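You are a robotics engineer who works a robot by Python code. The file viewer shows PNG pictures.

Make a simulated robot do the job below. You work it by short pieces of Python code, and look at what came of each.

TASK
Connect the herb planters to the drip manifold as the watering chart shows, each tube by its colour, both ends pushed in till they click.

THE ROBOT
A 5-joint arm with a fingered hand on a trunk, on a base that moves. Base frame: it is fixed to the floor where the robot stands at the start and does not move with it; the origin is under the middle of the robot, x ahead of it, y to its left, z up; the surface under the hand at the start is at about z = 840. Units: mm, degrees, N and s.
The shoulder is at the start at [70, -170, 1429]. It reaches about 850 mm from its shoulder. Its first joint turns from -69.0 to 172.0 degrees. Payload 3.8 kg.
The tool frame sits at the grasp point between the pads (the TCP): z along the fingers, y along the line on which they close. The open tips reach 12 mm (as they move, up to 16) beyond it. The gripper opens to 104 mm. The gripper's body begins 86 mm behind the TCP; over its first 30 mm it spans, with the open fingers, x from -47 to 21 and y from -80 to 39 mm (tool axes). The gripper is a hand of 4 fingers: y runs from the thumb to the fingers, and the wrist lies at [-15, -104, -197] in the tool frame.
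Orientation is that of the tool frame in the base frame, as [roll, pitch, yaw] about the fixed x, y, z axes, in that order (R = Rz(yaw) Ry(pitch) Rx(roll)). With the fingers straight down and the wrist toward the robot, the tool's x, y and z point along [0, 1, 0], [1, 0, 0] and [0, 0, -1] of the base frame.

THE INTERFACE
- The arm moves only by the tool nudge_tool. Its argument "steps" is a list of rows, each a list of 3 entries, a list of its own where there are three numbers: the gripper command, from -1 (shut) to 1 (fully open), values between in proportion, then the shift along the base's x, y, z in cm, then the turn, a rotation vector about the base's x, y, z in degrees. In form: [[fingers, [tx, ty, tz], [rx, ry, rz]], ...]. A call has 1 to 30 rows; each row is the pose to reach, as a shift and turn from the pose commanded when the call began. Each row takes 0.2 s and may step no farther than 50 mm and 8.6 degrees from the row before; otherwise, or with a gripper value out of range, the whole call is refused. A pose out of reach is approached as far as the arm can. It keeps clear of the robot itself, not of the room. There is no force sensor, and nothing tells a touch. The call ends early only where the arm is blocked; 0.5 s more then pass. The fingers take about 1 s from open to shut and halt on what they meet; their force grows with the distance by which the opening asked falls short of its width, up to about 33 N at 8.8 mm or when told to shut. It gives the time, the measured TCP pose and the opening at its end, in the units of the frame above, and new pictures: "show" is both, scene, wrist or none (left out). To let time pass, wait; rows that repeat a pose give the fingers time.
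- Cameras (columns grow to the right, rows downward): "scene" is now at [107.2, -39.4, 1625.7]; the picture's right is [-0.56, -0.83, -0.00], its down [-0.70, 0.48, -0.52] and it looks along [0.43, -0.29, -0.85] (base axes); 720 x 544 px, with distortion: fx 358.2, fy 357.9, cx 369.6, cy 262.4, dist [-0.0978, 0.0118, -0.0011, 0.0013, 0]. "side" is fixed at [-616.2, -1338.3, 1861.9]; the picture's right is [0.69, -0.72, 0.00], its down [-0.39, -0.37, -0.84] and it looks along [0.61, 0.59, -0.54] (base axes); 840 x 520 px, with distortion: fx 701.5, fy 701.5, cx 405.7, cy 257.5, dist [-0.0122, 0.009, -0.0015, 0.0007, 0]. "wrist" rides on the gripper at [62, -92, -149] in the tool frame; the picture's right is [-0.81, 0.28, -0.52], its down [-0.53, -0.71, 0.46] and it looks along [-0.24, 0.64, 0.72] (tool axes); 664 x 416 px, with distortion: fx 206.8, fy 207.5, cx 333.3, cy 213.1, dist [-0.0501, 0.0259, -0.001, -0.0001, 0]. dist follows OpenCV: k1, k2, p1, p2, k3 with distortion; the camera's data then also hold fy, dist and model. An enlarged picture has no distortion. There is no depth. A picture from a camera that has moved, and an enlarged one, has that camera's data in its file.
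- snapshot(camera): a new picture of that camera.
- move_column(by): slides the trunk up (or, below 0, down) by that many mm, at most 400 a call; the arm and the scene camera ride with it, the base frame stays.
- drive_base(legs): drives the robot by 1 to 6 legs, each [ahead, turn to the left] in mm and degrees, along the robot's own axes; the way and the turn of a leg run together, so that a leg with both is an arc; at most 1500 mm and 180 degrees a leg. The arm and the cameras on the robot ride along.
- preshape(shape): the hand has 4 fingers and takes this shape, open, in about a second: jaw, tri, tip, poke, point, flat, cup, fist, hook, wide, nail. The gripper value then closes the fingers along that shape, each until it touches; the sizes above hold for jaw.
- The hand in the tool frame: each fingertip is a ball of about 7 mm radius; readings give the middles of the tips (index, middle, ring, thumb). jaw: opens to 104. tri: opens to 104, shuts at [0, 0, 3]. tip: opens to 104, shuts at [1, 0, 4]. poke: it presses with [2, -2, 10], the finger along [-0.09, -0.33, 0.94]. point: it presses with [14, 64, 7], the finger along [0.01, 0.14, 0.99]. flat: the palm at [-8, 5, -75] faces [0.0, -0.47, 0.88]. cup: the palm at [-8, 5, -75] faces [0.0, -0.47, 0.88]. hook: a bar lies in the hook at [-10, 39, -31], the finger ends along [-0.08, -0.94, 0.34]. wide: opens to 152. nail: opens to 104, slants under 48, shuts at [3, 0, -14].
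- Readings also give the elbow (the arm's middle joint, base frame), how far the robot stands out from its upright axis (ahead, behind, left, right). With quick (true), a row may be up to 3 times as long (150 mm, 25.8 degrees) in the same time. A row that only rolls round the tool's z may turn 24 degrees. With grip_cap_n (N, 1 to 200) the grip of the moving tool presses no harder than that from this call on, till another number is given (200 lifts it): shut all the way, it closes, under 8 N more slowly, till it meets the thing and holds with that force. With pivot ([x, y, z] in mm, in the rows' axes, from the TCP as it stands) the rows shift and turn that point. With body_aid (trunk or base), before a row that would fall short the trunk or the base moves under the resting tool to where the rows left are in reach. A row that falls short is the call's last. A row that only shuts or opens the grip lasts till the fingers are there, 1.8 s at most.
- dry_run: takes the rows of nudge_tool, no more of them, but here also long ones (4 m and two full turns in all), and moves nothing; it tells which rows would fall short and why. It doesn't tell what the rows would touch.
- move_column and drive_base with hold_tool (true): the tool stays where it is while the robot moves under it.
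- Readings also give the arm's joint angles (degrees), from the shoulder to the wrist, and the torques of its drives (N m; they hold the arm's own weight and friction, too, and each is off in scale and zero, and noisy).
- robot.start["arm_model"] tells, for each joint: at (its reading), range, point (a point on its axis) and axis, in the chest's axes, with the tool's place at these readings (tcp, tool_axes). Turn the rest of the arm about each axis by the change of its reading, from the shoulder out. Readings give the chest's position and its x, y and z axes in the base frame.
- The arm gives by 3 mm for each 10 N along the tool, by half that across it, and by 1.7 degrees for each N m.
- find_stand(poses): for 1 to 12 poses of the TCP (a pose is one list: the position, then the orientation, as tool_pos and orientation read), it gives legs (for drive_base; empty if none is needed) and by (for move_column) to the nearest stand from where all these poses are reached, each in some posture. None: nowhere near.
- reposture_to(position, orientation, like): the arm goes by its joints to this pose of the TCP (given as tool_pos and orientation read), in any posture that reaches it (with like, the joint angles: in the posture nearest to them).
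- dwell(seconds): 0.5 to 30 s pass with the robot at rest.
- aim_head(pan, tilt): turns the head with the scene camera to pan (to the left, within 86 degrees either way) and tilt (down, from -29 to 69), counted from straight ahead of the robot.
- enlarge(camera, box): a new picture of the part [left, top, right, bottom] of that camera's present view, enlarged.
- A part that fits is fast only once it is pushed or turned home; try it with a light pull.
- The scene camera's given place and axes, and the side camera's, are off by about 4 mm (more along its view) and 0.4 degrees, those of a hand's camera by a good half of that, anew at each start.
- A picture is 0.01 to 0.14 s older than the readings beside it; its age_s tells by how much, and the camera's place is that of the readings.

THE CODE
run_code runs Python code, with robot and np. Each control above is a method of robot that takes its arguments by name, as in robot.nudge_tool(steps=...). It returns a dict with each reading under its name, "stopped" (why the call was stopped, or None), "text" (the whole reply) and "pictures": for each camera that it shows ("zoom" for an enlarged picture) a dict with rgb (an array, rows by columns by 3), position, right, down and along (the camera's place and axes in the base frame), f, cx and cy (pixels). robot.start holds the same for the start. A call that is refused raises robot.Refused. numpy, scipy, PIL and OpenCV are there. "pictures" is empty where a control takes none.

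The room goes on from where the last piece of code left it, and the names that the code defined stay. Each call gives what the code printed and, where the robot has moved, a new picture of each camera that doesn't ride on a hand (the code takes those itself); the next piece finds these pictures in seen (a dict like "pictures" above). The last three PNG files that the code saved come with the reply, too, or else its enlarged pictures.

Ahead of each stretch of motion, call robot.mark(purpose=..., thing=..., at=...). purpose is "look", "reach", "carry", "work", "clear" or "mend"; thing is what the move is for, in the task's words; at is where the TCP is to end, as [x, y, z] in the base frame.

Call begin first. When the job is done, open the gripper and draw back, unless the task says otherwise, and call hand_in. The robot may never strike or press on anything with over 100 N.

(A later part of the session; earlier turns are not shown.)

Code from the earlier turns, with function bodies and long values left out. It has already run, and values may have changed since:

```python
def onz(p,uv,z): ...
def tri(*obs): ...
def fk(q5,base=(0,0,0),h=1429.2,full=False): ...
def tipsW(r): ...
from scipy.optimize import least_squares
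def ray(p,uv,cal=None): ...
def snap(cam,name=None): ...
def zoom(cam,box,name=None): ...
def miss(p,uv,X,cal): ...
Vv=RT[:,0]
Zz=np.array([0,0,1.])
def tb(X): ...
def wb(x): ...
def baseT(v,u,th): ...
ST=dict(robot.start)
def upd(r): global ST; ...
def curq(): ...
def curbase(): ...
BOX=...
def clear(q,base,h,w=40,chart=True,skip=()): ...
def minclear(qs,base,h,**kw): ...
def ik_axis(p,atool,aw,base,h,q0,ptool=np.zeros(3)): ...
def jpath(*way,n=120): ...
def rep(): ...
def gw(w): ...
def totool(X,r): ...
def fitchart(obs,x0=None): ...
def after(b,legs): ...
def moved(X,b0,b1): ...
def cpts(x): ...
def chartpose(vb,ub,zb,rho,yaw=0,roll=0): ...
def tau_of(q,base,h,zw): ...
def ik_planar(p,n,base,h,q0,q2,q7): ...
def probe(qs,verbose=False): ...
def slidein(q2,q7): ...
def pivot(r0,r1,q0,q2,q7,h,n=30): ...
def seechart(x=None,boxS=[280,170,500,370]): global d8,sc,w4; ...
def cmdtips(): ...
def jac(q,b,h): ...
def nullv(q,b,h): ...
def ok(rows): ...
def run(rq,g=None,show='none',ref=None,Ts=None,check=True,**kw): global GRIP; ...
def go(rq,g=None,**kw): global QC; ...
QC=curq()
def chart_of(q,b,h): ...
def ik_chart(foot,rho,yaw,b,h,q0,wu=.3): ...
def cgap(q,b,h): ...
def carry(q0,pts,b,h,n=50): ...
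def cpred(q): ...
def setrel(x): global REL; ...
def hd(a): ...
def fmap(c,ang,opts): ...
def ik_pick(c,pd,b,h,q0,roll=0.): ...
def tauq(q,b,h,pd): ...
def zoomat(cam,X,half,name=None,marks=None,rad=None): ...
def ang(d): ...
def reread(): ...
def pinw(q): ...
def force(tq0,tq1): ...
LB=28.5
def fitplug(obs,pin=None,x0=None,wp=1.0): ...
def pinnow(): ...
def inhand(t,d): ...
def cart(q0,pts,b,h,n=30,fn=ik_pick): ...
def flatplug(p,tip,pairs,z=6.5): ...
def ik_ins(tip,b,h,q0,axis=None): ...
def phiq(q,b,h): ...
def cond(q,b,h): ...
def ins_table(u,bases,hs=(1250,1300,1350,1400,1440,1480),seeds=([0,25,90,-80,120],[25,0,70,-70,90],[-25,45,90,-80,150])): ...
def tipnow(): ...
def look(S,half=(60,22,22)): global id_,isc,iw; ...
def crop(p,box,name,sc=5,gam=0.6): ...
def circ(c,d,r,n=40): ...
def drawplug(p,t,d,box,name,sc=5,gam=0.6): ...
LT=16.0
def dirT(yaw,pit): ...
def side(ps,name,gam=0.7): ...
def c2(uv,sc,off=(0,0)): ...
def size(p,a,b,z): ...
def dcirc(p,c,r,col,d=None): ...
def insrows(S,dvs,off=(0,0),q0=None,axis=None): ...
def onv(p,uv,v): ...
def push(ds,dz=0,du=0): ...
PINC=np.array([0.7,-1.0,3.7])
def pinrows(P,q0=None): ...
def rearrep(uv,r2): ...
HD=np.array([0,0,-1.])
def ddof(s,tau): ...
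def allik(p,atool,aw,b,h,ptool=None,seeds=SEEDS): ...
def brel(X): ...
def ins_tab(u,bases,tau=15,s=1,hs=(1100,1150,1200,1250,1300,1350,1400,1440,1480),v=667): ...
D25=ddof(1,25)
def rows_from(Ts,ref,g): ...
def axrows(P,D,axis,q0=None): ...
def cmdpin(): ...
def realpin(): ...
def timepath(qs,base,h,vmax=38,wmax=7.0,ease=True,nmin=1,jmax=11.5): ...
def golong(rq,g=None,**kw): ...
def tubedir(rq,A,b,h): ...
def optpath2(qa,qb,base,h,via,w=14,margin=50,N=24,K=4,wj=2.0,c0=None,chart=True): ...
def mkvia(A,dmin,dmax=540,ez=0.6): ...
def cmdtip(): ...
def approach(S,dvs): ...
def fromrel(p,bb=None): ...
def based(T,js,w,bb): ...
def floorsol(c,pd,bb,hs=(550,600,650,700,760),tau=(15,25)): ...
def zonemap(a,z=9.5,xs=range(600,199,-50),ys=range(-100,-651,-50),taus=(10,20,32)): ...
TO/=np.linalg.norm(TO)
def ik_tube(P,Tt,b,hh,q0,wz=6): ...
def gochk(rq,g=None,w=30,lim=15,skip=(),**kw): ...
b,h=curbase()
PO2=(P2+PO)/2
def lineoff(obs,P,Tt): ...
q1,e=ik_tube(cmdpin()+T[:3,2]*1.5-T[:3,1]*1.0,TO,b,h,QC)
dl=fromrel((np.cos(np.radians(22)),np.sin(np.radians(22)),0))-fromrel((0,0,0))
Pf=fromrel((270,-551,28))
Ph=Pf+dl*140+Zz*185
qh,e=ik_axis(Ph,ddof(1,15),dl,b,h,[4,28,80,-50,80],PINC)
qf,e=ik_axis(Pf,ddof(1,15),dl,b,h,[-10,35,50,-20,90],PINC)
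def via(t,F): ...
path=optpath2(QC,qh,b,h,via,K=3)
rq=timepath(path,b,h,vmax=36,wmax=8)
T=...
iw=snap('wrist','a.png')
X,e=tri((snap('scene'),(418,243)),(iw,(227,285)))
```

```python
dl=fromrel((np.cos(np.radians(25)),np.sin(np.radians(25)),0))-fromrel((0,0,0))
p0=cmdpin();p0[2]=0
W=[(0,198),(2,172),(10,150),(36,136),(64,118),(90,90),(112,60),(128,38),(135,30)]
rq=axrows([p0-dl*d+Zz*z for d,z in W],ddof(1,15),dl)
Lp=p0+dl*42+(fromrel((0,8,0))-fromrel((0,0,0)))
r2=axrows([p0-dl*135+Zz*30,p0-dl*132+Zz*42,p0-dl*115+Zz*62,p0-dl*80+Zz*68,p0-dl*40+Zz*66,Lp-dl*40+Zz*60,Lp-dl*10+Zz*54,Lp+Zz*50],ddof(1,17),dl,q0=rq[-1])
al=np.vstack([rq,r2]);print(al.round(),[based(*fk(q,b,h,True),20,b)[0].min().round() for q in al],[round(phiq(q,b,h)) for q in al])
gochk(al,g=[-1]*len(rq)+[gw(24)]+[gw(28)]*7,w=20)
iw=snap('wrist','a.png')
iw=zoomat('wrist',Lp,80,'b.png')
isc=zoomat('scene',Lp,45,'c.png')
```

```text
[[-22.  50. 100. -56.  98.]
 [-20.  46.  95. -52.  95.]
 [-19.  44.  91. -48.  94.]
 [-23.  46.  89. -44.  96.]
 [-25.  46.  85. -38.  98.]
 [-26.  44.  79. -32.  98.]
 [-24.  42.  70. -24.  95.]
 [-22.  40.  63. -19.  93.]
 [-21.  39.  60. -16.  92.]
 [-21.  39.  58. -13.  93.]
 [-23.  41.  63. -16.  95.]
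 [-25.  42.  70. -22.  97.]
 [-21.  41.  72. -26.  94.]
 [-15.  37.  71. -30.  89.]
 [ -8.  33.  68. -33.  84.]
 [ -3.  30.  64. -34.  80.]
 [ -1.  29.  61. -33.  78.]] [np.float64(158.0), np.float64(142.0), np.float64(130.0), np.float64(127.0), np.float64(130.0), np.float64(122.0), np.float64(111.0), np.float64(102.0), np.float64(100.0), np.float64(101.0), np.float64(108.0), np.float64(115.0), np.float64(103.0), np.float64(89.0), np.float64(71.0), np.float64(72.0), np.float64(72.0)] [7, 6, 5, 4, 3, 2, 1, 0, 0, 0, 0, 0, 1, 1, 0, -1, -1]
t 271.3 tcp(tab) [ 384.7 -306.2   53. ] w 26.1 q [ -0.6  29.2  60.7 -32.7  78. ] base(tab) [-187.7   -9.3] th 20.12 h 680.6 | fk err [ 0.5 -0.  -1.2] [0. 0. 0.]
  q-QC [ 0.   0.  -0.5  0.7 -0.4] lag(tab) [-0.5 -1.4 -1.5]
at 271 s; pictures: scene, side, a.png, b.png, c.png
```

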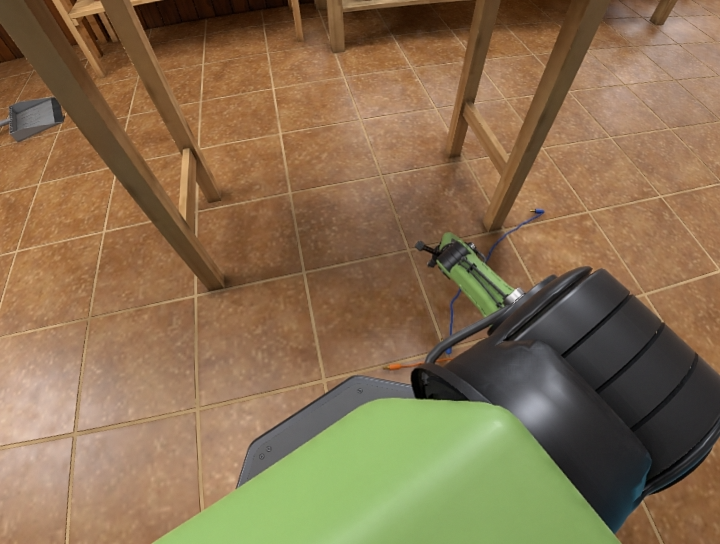

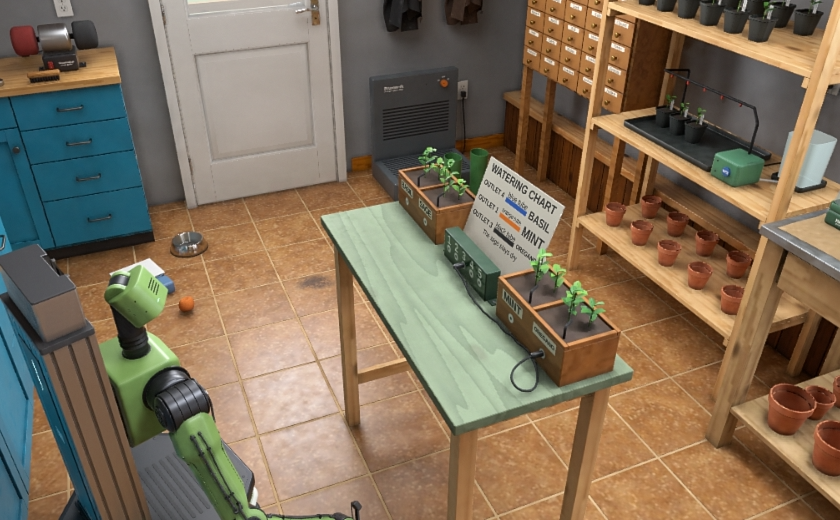

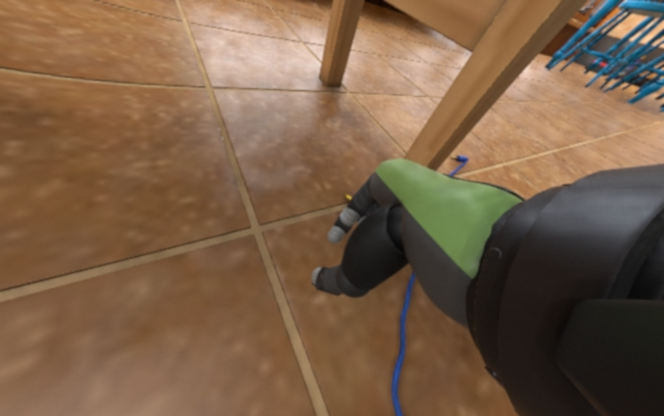

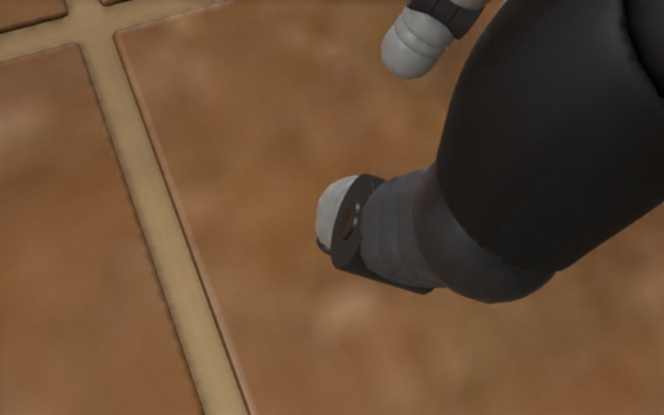

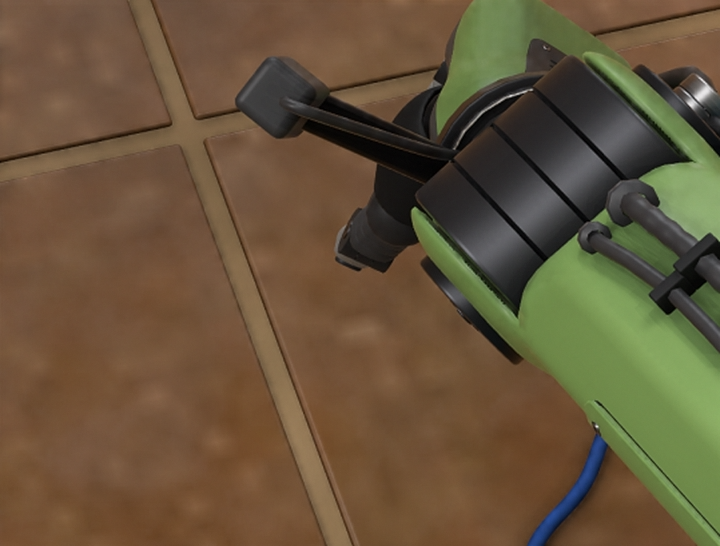

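```python
zw=zoom('wrist',[310,170,406,230],'a.png');zs=zoom('scene',[365,335,465,410],'b.png')
w0=snap('wrist');X=onz(w0,(347,197),6.6);print(tb(X),brel(X),'pin',brel(realpin()))
zs2=zoom('scene',[420,225,540,315],'c.png')
```

```text
[ 466.8 -386.9    6.6] [ 484.7 -579.6] pin [ 436.4 -473.9]
at 271 s; pictures: a.png, b.png, c.png
```

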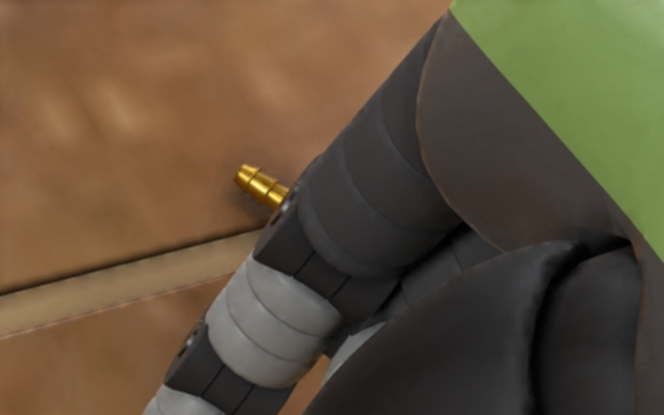

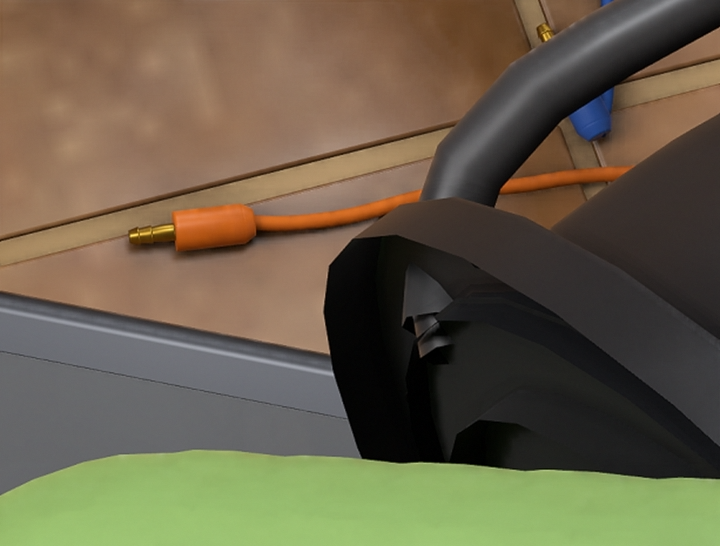

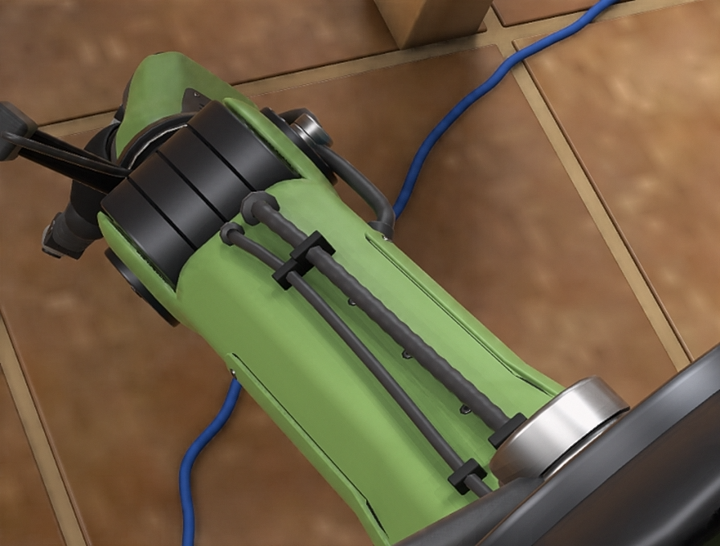

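```python
tp=onz(zw,(240,173),6.6);t2=onz(zw,(283,199),6.6);pd=(tp-t2)/np.linalg.norm(tp-t2);print(tb(tp),brel(tp),ang(pd),np.linalg.norm(tp-t2))
st=onz(zs,(129,236),6.6);sr=onz(zs,(255,223),6.6);print('S',tb(st),brel(st),ang(st-sr))
BOX['legR']=([449,-543,0],[493,-499,810]);BOX['legL']=([449,255,0],[493,299,810]);BOX['barR']=([480,-535,130],[820,-507,230]);BOX['barL']=([480,263,130],[820,291,230])
c=tp-pd*33+Zz*2.7
for hh in (560,600,640,680):
    for ta in (10,20,28):
        q,e=ik_axis(c,ddof(1,ta),pd,b,hh,[8,35,50,-30,80],PINC);cl=clear(q,b,hh,w=26);print(hh,ta,q.round(),'e %.1f phi %.0f'%(e,phiq(q,b,hh)),cl['legR'],cl['barR'])
```

```text
[ 471.1 -385.7    6.6] [ 489.1 -580. ] 33.332658913137514 10.244078322691724
S [139.8 -96.2   6.6] [ 277.6 -194.3] 81.58476553625044
560 10 [  8.  38.  58. -48.  80.] e 0.0 phi 4 (35, 11) (73, 3)
560 20 [  2.  40.  61. -38.  90.] e 0.0 phi 5 (34, 11) (77, 3)
560 28 [ -1.  40.  60. -28.  97.] e 0.0 phi 5 (33, 11) (81, 3)
600 10 [ 15.  35.  43. -39.  77.] e 0.0 phi 1 (33, 11) (69, 3)
600 20 [  9.  36.  46. -29.  86.] e 0.0 phi 3 (33, 11) (75, 3)
600 28 [  6.  36.  45. -19.  92.] e 0.0 phi 3 (32, 11) (79, 3)
640 10 [ 29.  32.  12. -21.  69.] e 5.9 phi -2 (33, 11) (67, 3)
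640 20 [26. 32. 11. -9. 76.] e 0.6 phi 1 (32, 11) (72, 3)
640 28 [23. 32. 11.  1. 82.] e 2.6 phi 2 (33, 11) (79, 3)
680 10 [ 27.  31.  12. -17.  71.] e 34.1 phi -2 (47, 11) (79, 3)
680 20 [24. 31. 11. -8. 78.] e 30.7 phi -0 (48, 11) (83, 3)
680 28 [22. 31. 11. -1. 83.] e 32.7 phi 0 (51, 11) (88, 6)
at 271 s; pictures: none, as the robot has not moved
```

```python
HF=595;D20=ddof(1,20)
qp,e=ik_axis(c,D20,pd,b,HF,[9,36,46,-29,86],PINC);Tp=fk(qp,b,HF)
qh,e=ik_axis(c+Zz*28-pd*6,D20,pd,b,HF,qp,PINC);print(qh,e)
rq=timepath(jpath(QC,qh),b,h,vmax=40,wmax=8);print(len(rq),minclear(rq,b,h,w=28),[fk(q,b,h)[2,3].round() for q in rq])
robot.mark(purpose='reach',thing='first plug of the orange tube',at=[float(x) for x in Tp[:3,3]])
gochk(rq,g=gw(28))
upd(robot.move_column(by=HF-curbase()[1]));rep();b,h=curbase()
iw=zoomat('wrist',c,62,'a.png',np.array([tp,c]))
isc=zoomat('scene',c,40,'b.png',np.array([tp,c]))
print(tb(realpin()))
```

```text
[  2.1  39.4  59.4 -36.3  90.4] 9.304021061596527e-06
6 {'table': (450, 16), 'plR': (607, 4), 'plL': (706, 4), 'man': (611, 4), 'plantsR': (720, 4), 'plantsL': (799, 16), 'legR': (33, 11), 'legL': (480, 4), 'barR': (58, 6), 'barL': (495, 4), 'chart': (650, 4)} [np.float64(61.0), np.float64(74.0), np.float64(90.0), np.float64(108.0), np.float64(121.0), np.float64(126.0)]
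t 273.0 tcp(tab) [ 436.1 -411.4  125.3] w 26.1 q [  1.8  39.5  59.2 -35.4  90.2] base(tab) [-187.7   -9.3] th 20.12 h 680.6 | fk err [1.1 1.1 0.3] [ 0.1  0.  -0.1]
  q-QC [-0.3  0.1 -0.2  0.9 -0.2] lag(tab) [-0.6 -1.1 -0.6]
t 274.6 tcp(tab) [ 437.3 -410.8   41. ] w 26.1 q [  1.8  39.6  59.2 -35.4  90.2] base(tab) [-188.    -9.7] th 20.12 h 595.5 | fk err [-0.8 -0.2  0.3] [-0.   0.  -0.1]
[ 438.5 -409.2   37.7]
at 275 s; pictures: scene, side, a.png, b.png
```

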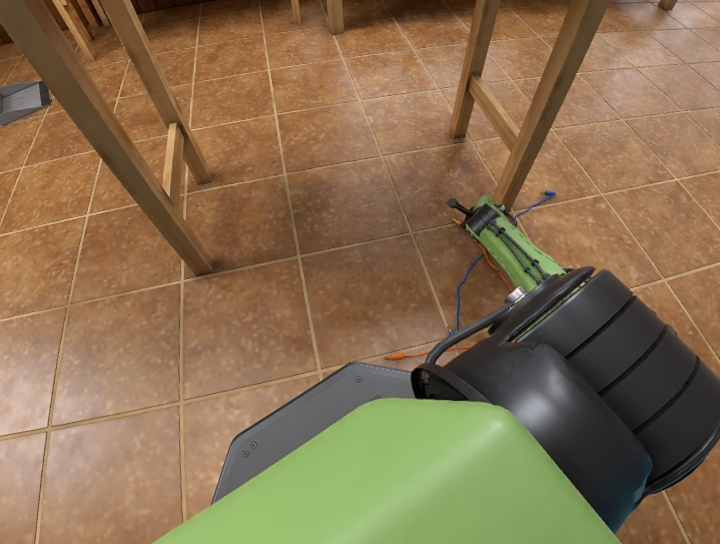

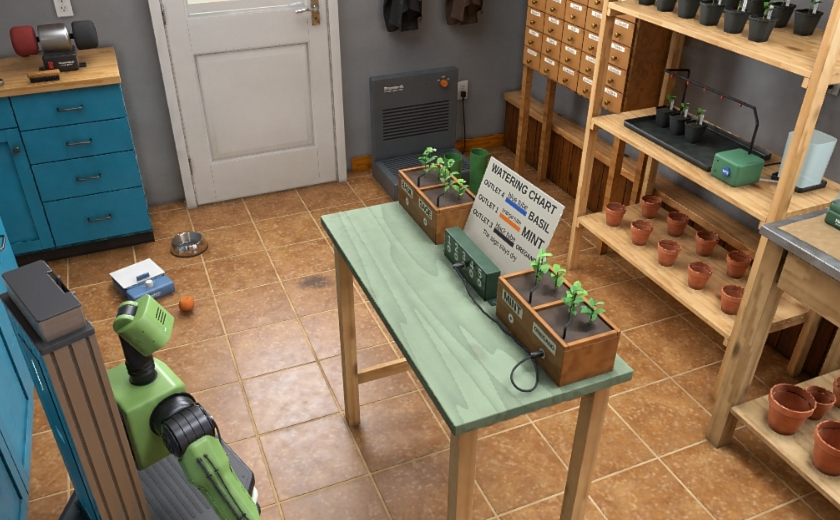

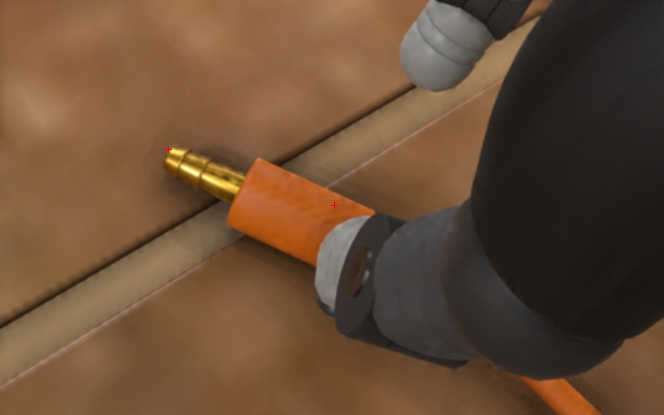

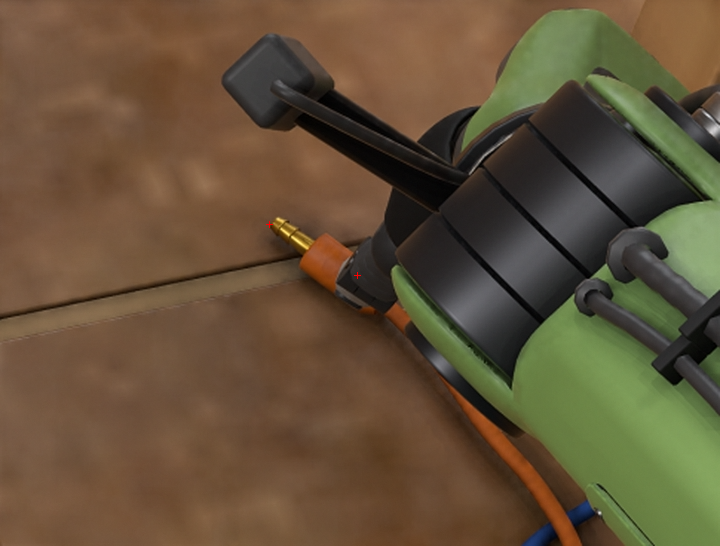

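```python
X,e=tri((iw,(168,157)),(isc,(275,220)));print('tri tip',tb(X),e)
tp=onz(iw,(168,157),6.6)
obs=[(iw,'tip',(168,157)),(iw,'front',(242.5,190.5)),(iw,'side',(350,203)),(iw,'side',(300,259)),(iw,'side',(262,160)),(iw,'side',(232,227))]
def fitflat(obs,t0,a0,z=6.6):
    def f(x):
        t=np.array([x[0],x[1],z]);d=np.array([np.cos(x[2]),np.sin(x[2]),0]);r=[]
        for p,k,uv in obs:
            if k=='side': o,v=ray(p,uv);n=np.cross(v,d);n/=np.linalg.norm(n);r.append(abs((t-o)@n)-6.6)
            else: r+=list(miss(p,uv,t-d*{'tip':0,'front':LT,'rear':LT+LB}[k],None))
        return r
    s=least_squares(f,[t0[0],t0[1],np.arctan2(a0[1],a0[0])]);x=s.x
    return np.array([x[0],x[1],z]),np.array([np.cos(x[2]),np.sin(x[2]),0]),np.sqrt(np.mean(s.fun**2))
tp,pd,e=fitflat(obs,tp,pd);print(tb(tp),ang(pd),e)
c=tp-pd*33+Zz*3.4
lag=realpin()-cmdpin();print('lag',tb(lag))
rq=axrows([c-lag+Zz*z for z in (18,8,2.5,0)],D20,pd);print(rq[-1],phiq(rq[-1],b,h))
tq0=np.array(ST['joint torques'])
go(rq,g=gw(26))
print('tips',tb(tipsW(ST)[[0,3]]),'pin',tb(realpin()),tb(c),'F',tb(force(tq0,ST['joint torques'])))
iw=zoomat('wrist',c,55,'a.png',np.array([tp,c]))
isc=zoomat('scene',c,30,'b.png',np.array([tp,c]))
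```

```text
tri tip [ 462.4 -380.3   21.3] [0.9, 0.9]
[ 470.2 -384.9    6.6] 28.63273786654396 0.17699561371046268
lag [ 0.3 -1.5 -0.1]
[  8.2  35.9  49.9 -35.3  90.2] 1.040568836477826
t 275.8 tcp(tab) [ 439.9 -402.7   13.7] w 24.4 q [  8.   36.   50.  -34.8  89.5] base(tab) [-188.3   -9.5] th 20.11 h 595.5 | fk err [ 0.   1.9 -0.2] [ 0.  -0.   0.2]
  q-QC [-0.2  0.1  0.1  0.5 -0.7] lag(tab) [-0.2 -0.2  0.1]
tips [[ 450.6 -420.6   11. ]
 [ 429.4 -384.9    9.9]] pin [ 441.1 -401.    10.4] [ 441.2 -400.7   10. ] F [ 2.7 -3.3  0.1]
at 276 s; pictures: scene, side, a.png, b.png
```

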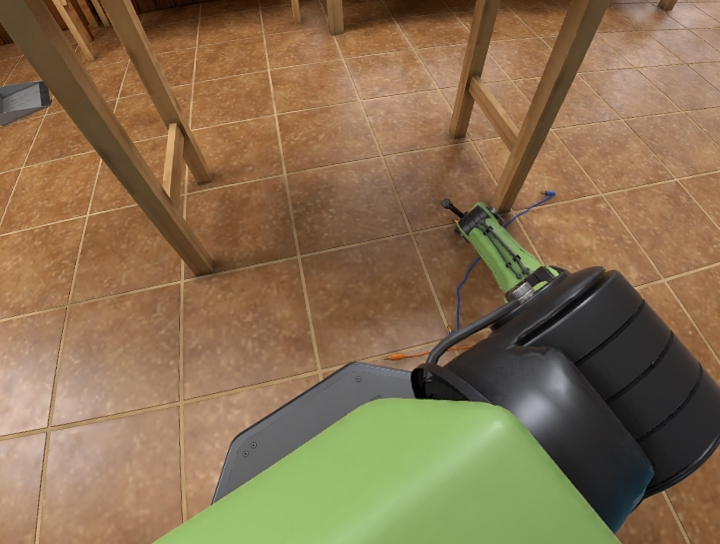

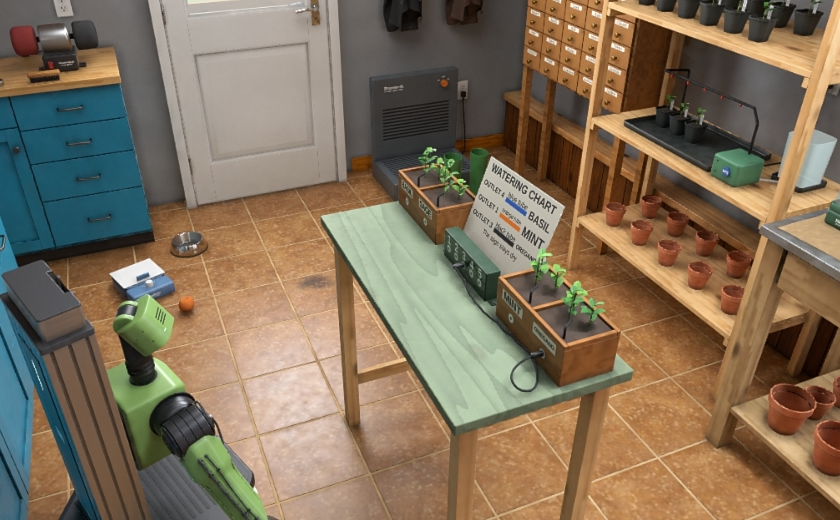

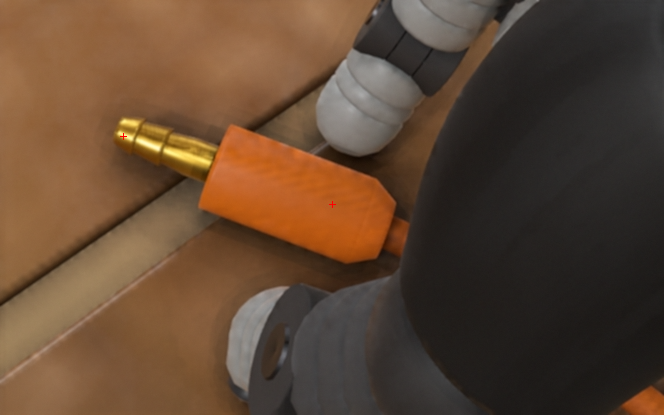

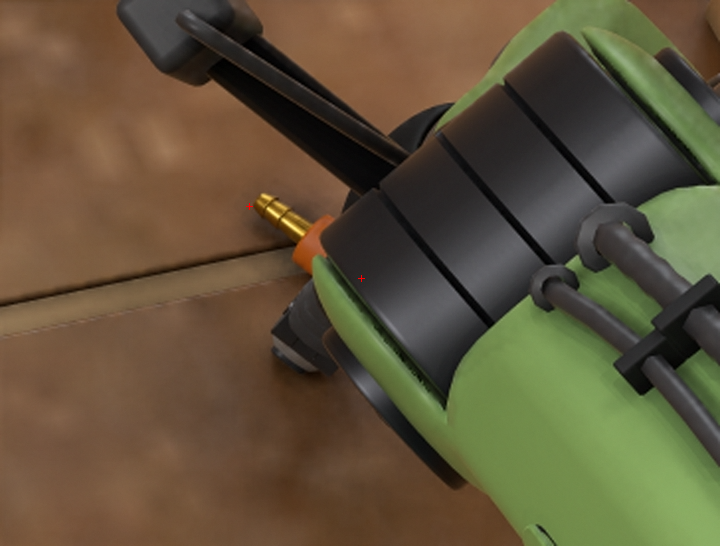

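```python
p=cmdpin()-Zz*1.2
rq=axrows([p,p],D20,pd)
go(rq,g=[gw(20),-1],grip_cap_n=7.5)
print('tips',tb(tipsW(ST)[[0,3]]),ST['fingertips'],'F',tb(force(tq0,ST['joint torques'])))
wg0=zoomat('wrist',c,55,'a.png',np.array([tp,c]))
go(axrows([p+Zz*z for z in (1.5,3.5,7,14,26,40)],D20,pd))
iw=zoomat('wrist',realpin(),55,'b.png');isc=zoomat('scene',realpin(),30,'c.png')
print(ST['fingertips'])
```

```text
t 277.1 tcp(tab) [ 439.8 -399.7   12.4] w 14.8 q [  8.2  35.8  49.8 -35.   89.7] base(tab) [-188.5   -9.3] th 20.12 h 595.5 | fk err [-0.6  0.8 -0.2] [ 0.   0.2 -0.1]
  q-QC [-0.2 -0.   0.4  0.  -0.3] lag(tab) [-0.4  1.3  0. ]
tips [[ 446.2 -405.    10.7]
 [ 432.6 -386.4    9.7]] [[2.2, 7.7, 2.8], [-8.0, -2.0, -54.9], [-25.3, -6.0, -63.9], [-0.6, -15.2, 2.3]] F [0.2 0.1 2.4]
t 279.1 tcp(tab) [ 439.3 -402.    50.8] w 7.3 q [  2.7  39.3  62.8 -42.9  93.1] base(tab) [-188.    -9.7] th 20.12 h 595.5 | fk err [ 1.1 -0.   1.5] [-0.1 -0.1 -0.1]
  q-QC [-0.1  0.1 -0.2  0.8 -0.6] lag(tab) [ 0.6 -0.5  0.1]
[[1.2, 9.7, 4.3], [-8.7, -2.9, -53.9], [-25.0, -4.9, -62.5], [0.0, -14.7, 3.2]]
at 279 s; pictures: scene, side, a.png, b.png, c.png
```

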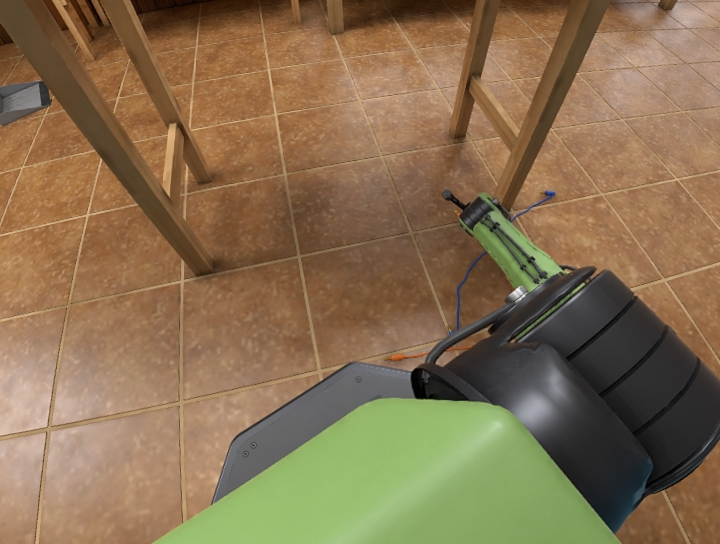

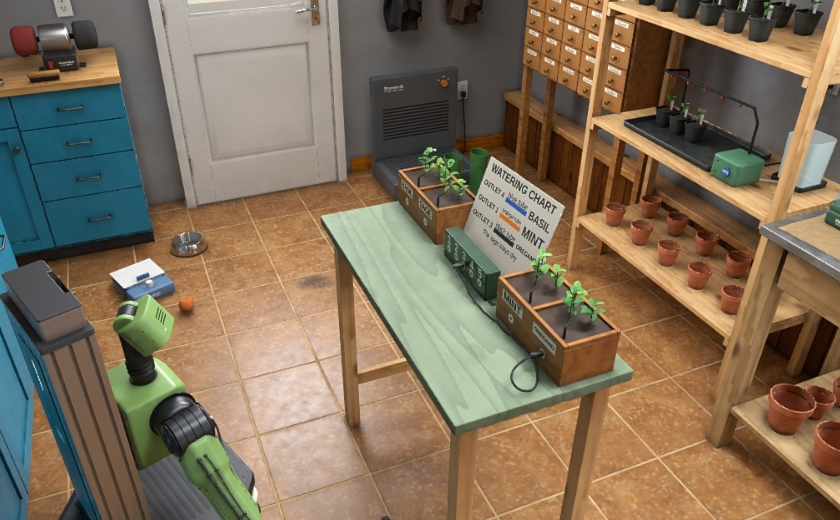

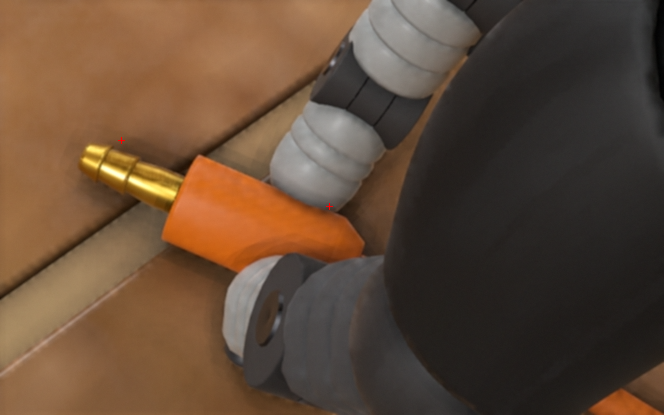

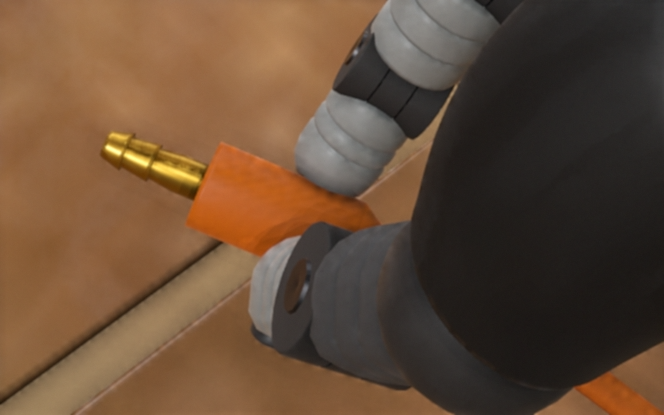

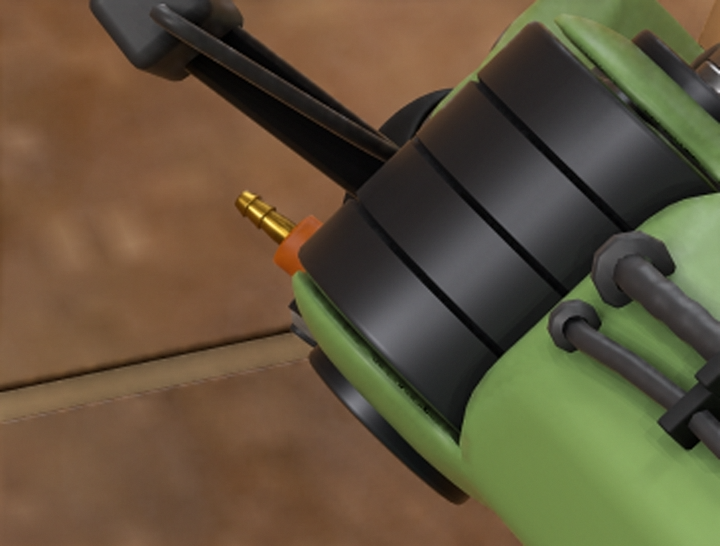

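```python
obs=[(iw,'tip',(105,145)),(iw,'front',(204,185)),(iw,'side',(290,170)),(iw,'side',(250,254)),(isc,'tip',(241,198))]
t,d,e=fitplug(obs,pinnow()-Zz*4,(tp+Zz*40,pd),0.5);print(tb(t),tb(d)*57.3,e);TT,DD=inhand(t,d)
ins_tab(-30,[(23,67,20),(25,90,30),(23,103,36)],20,hs=(1350,1400,1440,1480))
ins_tab(-365,[(25,90,30),(23,103,36)],25,hs=(1250,1300,1350,1400,1440))
for bb in ((25,90,30),(23,103,36)):
    for hh in (1000,1045,1100):
        print(bb,hh,[q.round() for q in allik(wb([383,-90,475]),D25,HD,baseT(*bb),hh,seeds=([-43,30,80,36,-51],))])
```

```text
[ 471.1 -383.    42.7] [51.6 25.  -0.3] 0.40797933707494005
tip in tool [32.1 -1.4 20.1] tau 20.5 yaw 3.7 grip behind tip 35.2 axis off pinch [-1.5 -1.1  4.1]
(23, 67, 20) tau 20
   h1350 phi -27 q [ 21  15  82 -90 117] cond 0.26  tab 24 pl (6, 7)
   h1400 phi -29 q [ 20  14  72 -80 118] cond 0.27  tab 24 pl (6, 7)
   h1440 phi -29 q [ 21  14  63 -72 118] cond 0.31  tab 24 pl (6, 7)
   h1480 phi -30 q [ 23  13  51 -62 118] cond 0.38  tab 24 pl (6, 7)
(25, 90, 30) tau 20
   h1350 phi -16 q [ 12  27  87 -95 124] cond 0.23  tab 27 pl (6, 7)
   h1400 phi -18 q [ 12  25  78 -85 126] cond 0.24  tab 27 pl (6, 7)
   h1440 phi -20 q [ 12  24  70 -76 126] cond 0.26  tab 26 pl (6, 7)
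   h1480 phi -22 q [ 14  22  59 -67 126] cond 0.3  tab 26 pl (6, 7)
(23, 103, 36) tau 20
   h1350 phi -9 q [  7  33  88 -97 129] cond 0.24  tab 29 pl (6, 7)
   h1400 phi -11 q [  7  31  80 -87 131] cond 0.23  tab 28 pl (6, 7)
   h1440 phi -14 q [  7  29  71 -79 131] cond 0.24  tab 28 pl (6, 7)
   h1480 phi -16 q [  9  27  61 -69 131] cond 0.29  tab 27 pl (6, 7)
(25, 90, 30) tau 25
   h1250 phi 22 q [-14  63  84 -85 132] cond 0.38  tab 25 pl (6, 7)
   h1300 phi 16 q [-11  58  77 -76 132] cond 0.37  tab 27 pl (6, 7)
   h1350 phi 10 q [ -8  53  68 -67 130] cond 0.36  tab 28 pl (6, 7)
   h1400 phi 5 q [ -2  48  55 -56 128] cond 0.34  tab 29 pl (6, 7)
   h1440 phi 1 q [  5  45  41 -45 124] cond 0.46  tab 30 pl (6, 7)
(23, 103, 36) tau 25
   h1250 phi 31 q [-26  67  80 -86 142] cond 0.37  tab 23 pl (6, 7)
   h1300 phi 24 q [-22  62  74 -77 141] cond 0.38  tab 25 pl (6, 7)
   h1350 phi 16 q [-17  57  64 -66 139] cond 0.38  tab 27 pl (6, 7)
   h1400 phi 10 q [-10  52  52 -54 136] cond 0.36  tab 28 pl (6, 7)
   h1440 phi 5 q [ -1  48  36 -42 131] cond 0.54  tab 29 pl (6, 7)
(25, 90, 30) 1000 [array([-54.,  36.,  92.,  36., -52.])]
(25, 90, 30) 1045 [array([-47.,  27.,  83.,  36., -55.])]
(25, 90, 30) 1100 [array([-38.,  19.,  68.,  41., -58.])]
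(23, 103, 36) 1000 [array([-56.,  40.,  83.,  49., -52.])]
(23, 103, 36) 1045 [array([-49.,  31.,  75.,  47., -53.])]
(23, 103, 36) 1100 [array([-40.,  23.,  60.,  51., -56.])]
at 279 s; pictures: none, as the robot has not moved
```

```python
S1=wb([683.2,-30.8,877.8]);H1=1395;b1=baseT(25,90,30)
qi,e=ik_ins(S1-Vv*28,b1,H1,[10,26,82,-86,128]);qc,e2=ik_ins(S1-Vv*95+Zz*62,b1,H1,qi);print(qi,e,qc,e2)
b,h=curbase()
rq=timepath(jpath(QC,qc),b,h,vmax=36,wmax=7)
for q in rq: T,js=fk(q,b,h,True);print(q.round(),tb(T[:3,3]).round(),based(T,js,14,b)[0].min().round(),clear(q,b,h,w=14)['legR'])
print([(hh,clear(qc,b,hh,w=14)['table']) for hh in range(800,1400,80)])
```

```text
[  1.5  26.4  92.7 -87.7 127.1] 5.068127751668175e-06 [  -7.3   28.8  115.6 -103.8  130.8] 9.040729667001738e-06
[  2.  38.  67. -48.  96.] [ 436. -385.   55.] 49.0 (62, 11)
[  1.  37.  73. -55. 101.] [ 428. -358.   62.] 41.0 (91, 11)
[ -1.  36.  81. -64. 106.] [ 415. -329.   72.] 32.0 (123, 6)
[ -2.  34.  88. -72. 111.] [ 398. -302.   84.] 23.0 (152, 6)
[ -3.  33.  95. -80. 116.] [ 379. -278.   98.] 14.0 (182, 6)
[ -5.  31. 102. -88. 121.] [ 358. -257.  113.] 6.0 (210, 6)
[ -6.  30. 109. -96. 126.] [ 334. -239.  130.] -2.0 (238, 6)
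[  -7.   29.  114. -102.  129.] [ 316. -229.  142.] -7.0 (258, 6)
[  -7.   29.  116. -104.  131.] [ 309. -225.  147.] -9.0 (266, 6)
[(800, (275, 4)), (880, (203, 4)), (960, (140, 4)), (1040, (97, 4)), (1120, (91, 4)), (1200, (121, 4)), (1280, (117, 10)), (1360, (133, 7))]
at 279 s; pictures: none, as the robot has not moved
```

```python
print([(hh,min(clear(QC,b,hh,w=14).items(),key=lambda kv:kv[1][0]),clear(QC,b,hh,w=14)['table']) for hh in range(600,1001,100)])
robot.mark(purpose='carry',thing='orange tube plug to outlet 1',at=[float(x) for x in fk(qi,b1,H1)[:3,3]])
assert min(v[0] for hh in range(600,1001,25) for v in clear(QC,b,hh,w=14).values())>20
upd(robot.move_column(by=400));rep();b,h=curbase()
rq=timepath(jpath(QC,qc),b,h,vmax=38,wmax=7.5);print(minclear(rq,b,h,w=14))
gochk(rq,w=14,lim=25)
upd(robot.move_column(by=min(400,H1-curbase()[1])));rep()
iw=zoomat('wrist',realpin(),55,'a.png')
id_=zoomat('side',realpin(),30,'b.png')
```

```text
[(600, ('legR', (45, 11)), (487, 16)), (700, ('legR', (45, 11)), (442, 16)), (800, ('legR', (45, 11)), (349, 0)), (900, ('legR', (45, 11)), (255, 0)), (1000, ('legR', (45, 11)), (167, 0))]
t 284.2 tcp(tab) [ 439.1 -401.1  449.5] w 0.2 q [  2.6  39.3  62.8 -42.9  93.1] base(tab) [-187.3   -9.1] th 20.12 h 995.0 | fk err [ 1.  -0.6  1.6] [-0.1  0.  -0.1]
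{'table': (113, 4), 'plR': (328, 4), 'plL': (411, 4), 'man': (324, 4), 'plantsR': (420, 4), 'plantsL': (484, 4), 'legR': (62, 11), 'legL': (421, 0), 'barR': (245, 7), 'barL': (583, 10), 'chart': (395, 4)}
t 287.1 tcp(tab) [ 307.9 -225.   546. ] w 0.2 q [  -7.5   28.9  115.7 -103.7  130.3] base(tab) [-187.4   -9.1] th 20.12 h 995.0 | fk err [ 0.7  0.6 -0.3] [-0.1  0.1 -0. ]
  q-QC [-0.2  0.1  0.1  0.1 -0.5] lag(tab) [-1.  -0.2 -0.4]
t 292.2 tcp(tab) [ 308.7 -225.7  943. ] w 0.2 q [  -7.3   29.1  116.1 -104.3  130.2] base(tab) [-189.2   -9.1] th 20.12 h 1390.6 | fk err [-1.   1.7  1.7] [-0.1  0.2  0. ]
at 293 s; pictures: scene, side, a.png, b.png
```

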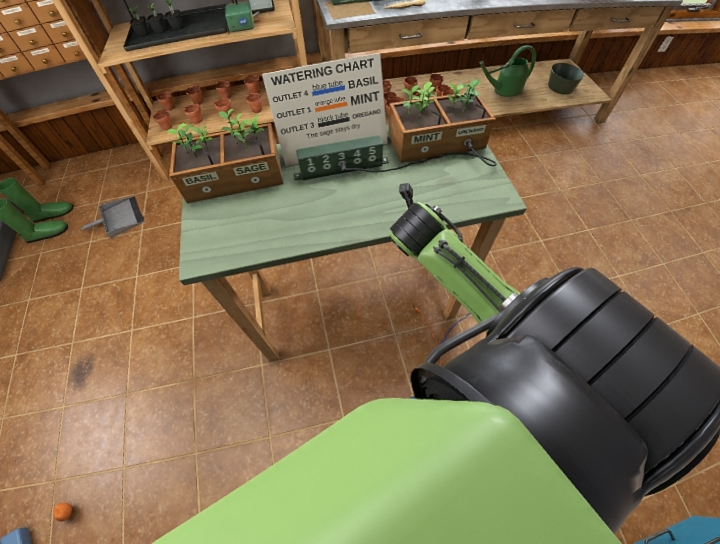

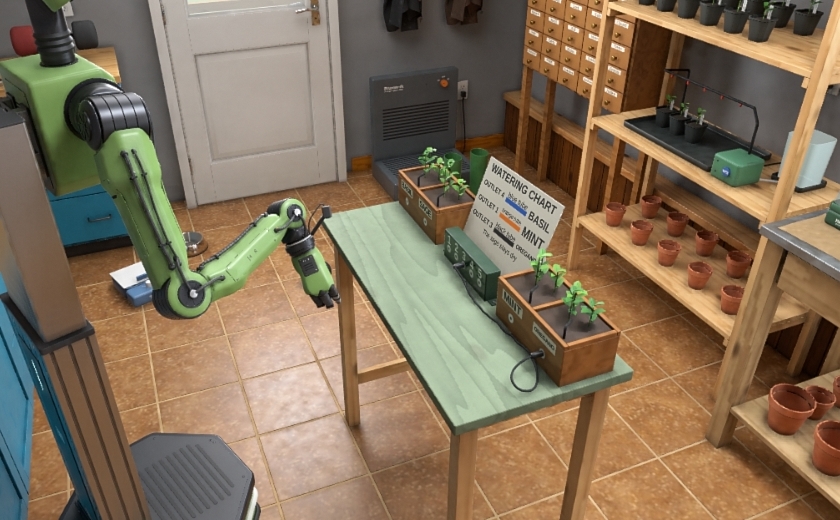

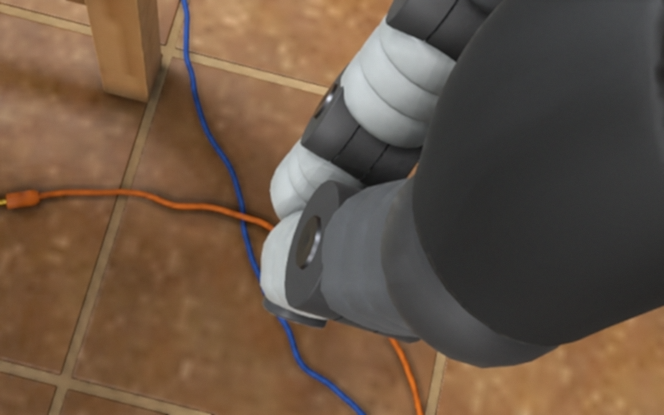

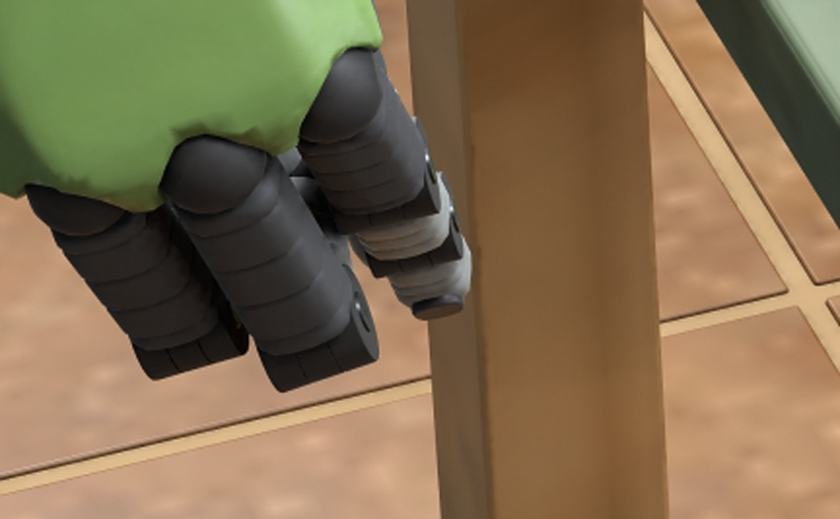

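```python
w0=snap('wrist');zw=zoom('wrist',[255,195,415,295],'a.png')
zs=zoom('scene',[385,290,465,350],'b.png')
zw2=zoom('wrist',[330,270,490,370],'c.png')
X=onz(snap('scene'),(417,311),6.6);print(tb(X),brel(X))
```

```text
[ 540.7 -398.5    6.6] [ 551.4 -616.7]
at 297 s; pictures: a.png, b.png, c.png
```

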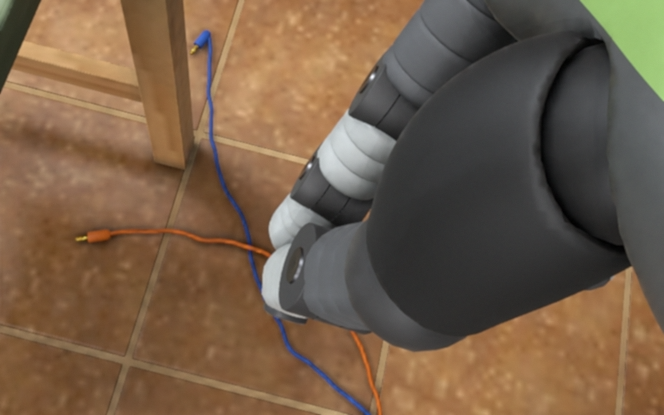

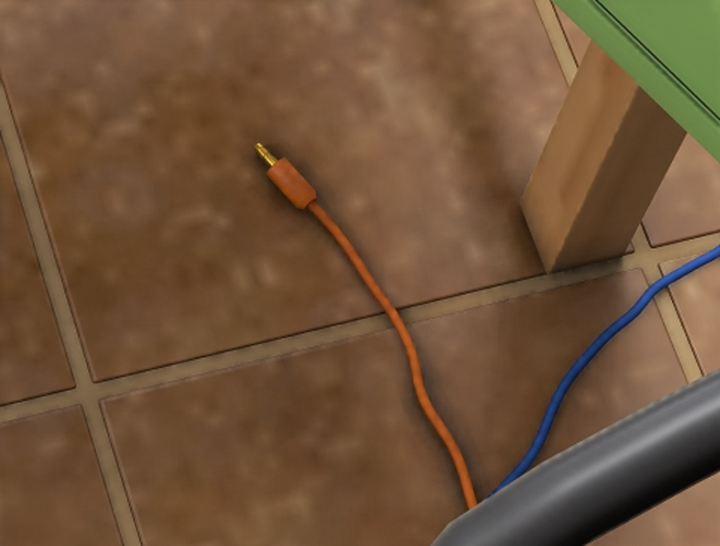

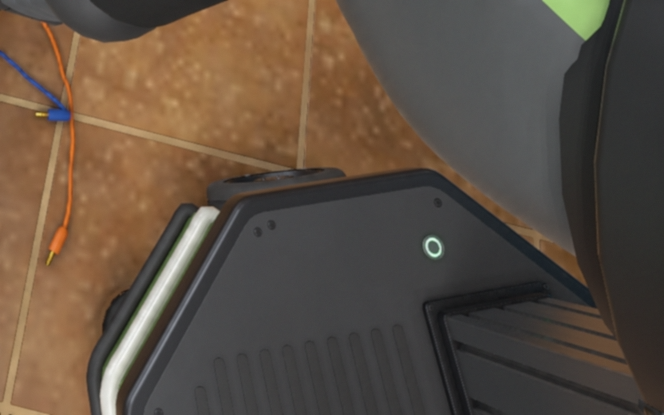

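```python
pts=[onz(zw,uv,4) for uv in ((110,234),(140,232),(170,232),(205,240),(230,243),(252,248),(268,254),(355,335),(366,365),(380,410))]+[onz(zw2,uv,4) for uv in ((62,70),(71,115),(71,170),(67,225))]
pts=np.array(pts);sl=np.r_[0,np.cumsum(np.linalg.norm(np.diff(pts,axis=0),axis=1))]
for X,s in zip(pts,sl): print(round(s),tb(X).round()[:2],brel(X).round())
BL=np.array([onz(zw,uv,3) for uv in ((209,45),(210,100),(213,145),(222,185),(243,220),(250,250),(260,285),(281,325),(292,352),(325,377),(365,411))]+[onz(zw2,(66,110),3)])
print(tb(BL).round()[:,:2].tolist())
print('scene',[tb(onz(zs,uv,4)).round()[:2].tolist() for uv in ((312,205),(395,315),(420,390),(458,460),(474,508),(497,492))])
```

```text
0 [ 532. -403.] [ 542. -618.]
38 [ 496. -415.] [ 504. -617.]
77 [ 458. -425.] [ 465. -613.]
125 [ 411. -426.] [ 420. -598.]
158 [ 378. -430.] [ 388. -591.]
188 [ 348. -431.] [ 359. -581.]
210 [ 326. -429.] [ 339. -571.]
364 [ 191. -355.] [ 238. -456.]
403 [ 170. -323.] [ 229. -418.]
458 [ 142. -275.] [ 219. -363.]
495 [ 160. -307.] [ 225. -400.]
550 [ 138. -257.] [ 222. -345.]
613 [ 125. -196.] [ 231. -283.]
673 [ 118. -136.] [ 245. -225.]
[[486.0, -703.0], [460.0, -620.0], [438.0, -556.0], [410.0, -504.0], [370.0, -465.0], [350.0, -428.0], [326.0, -387.0], [287.0, -345.0], [265.0, -316.0], [217.0, -297.0], [160.0, -269.0], [145.0, -262.0]]
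scene [[530.0, -410.0], [459.0, -433.0], [417.0, -432.0], [376.0, -438.0], [350.0, -438.0], [355.0, -452.0]]
at 297 s; pictures: none, as the robot has not moved
```

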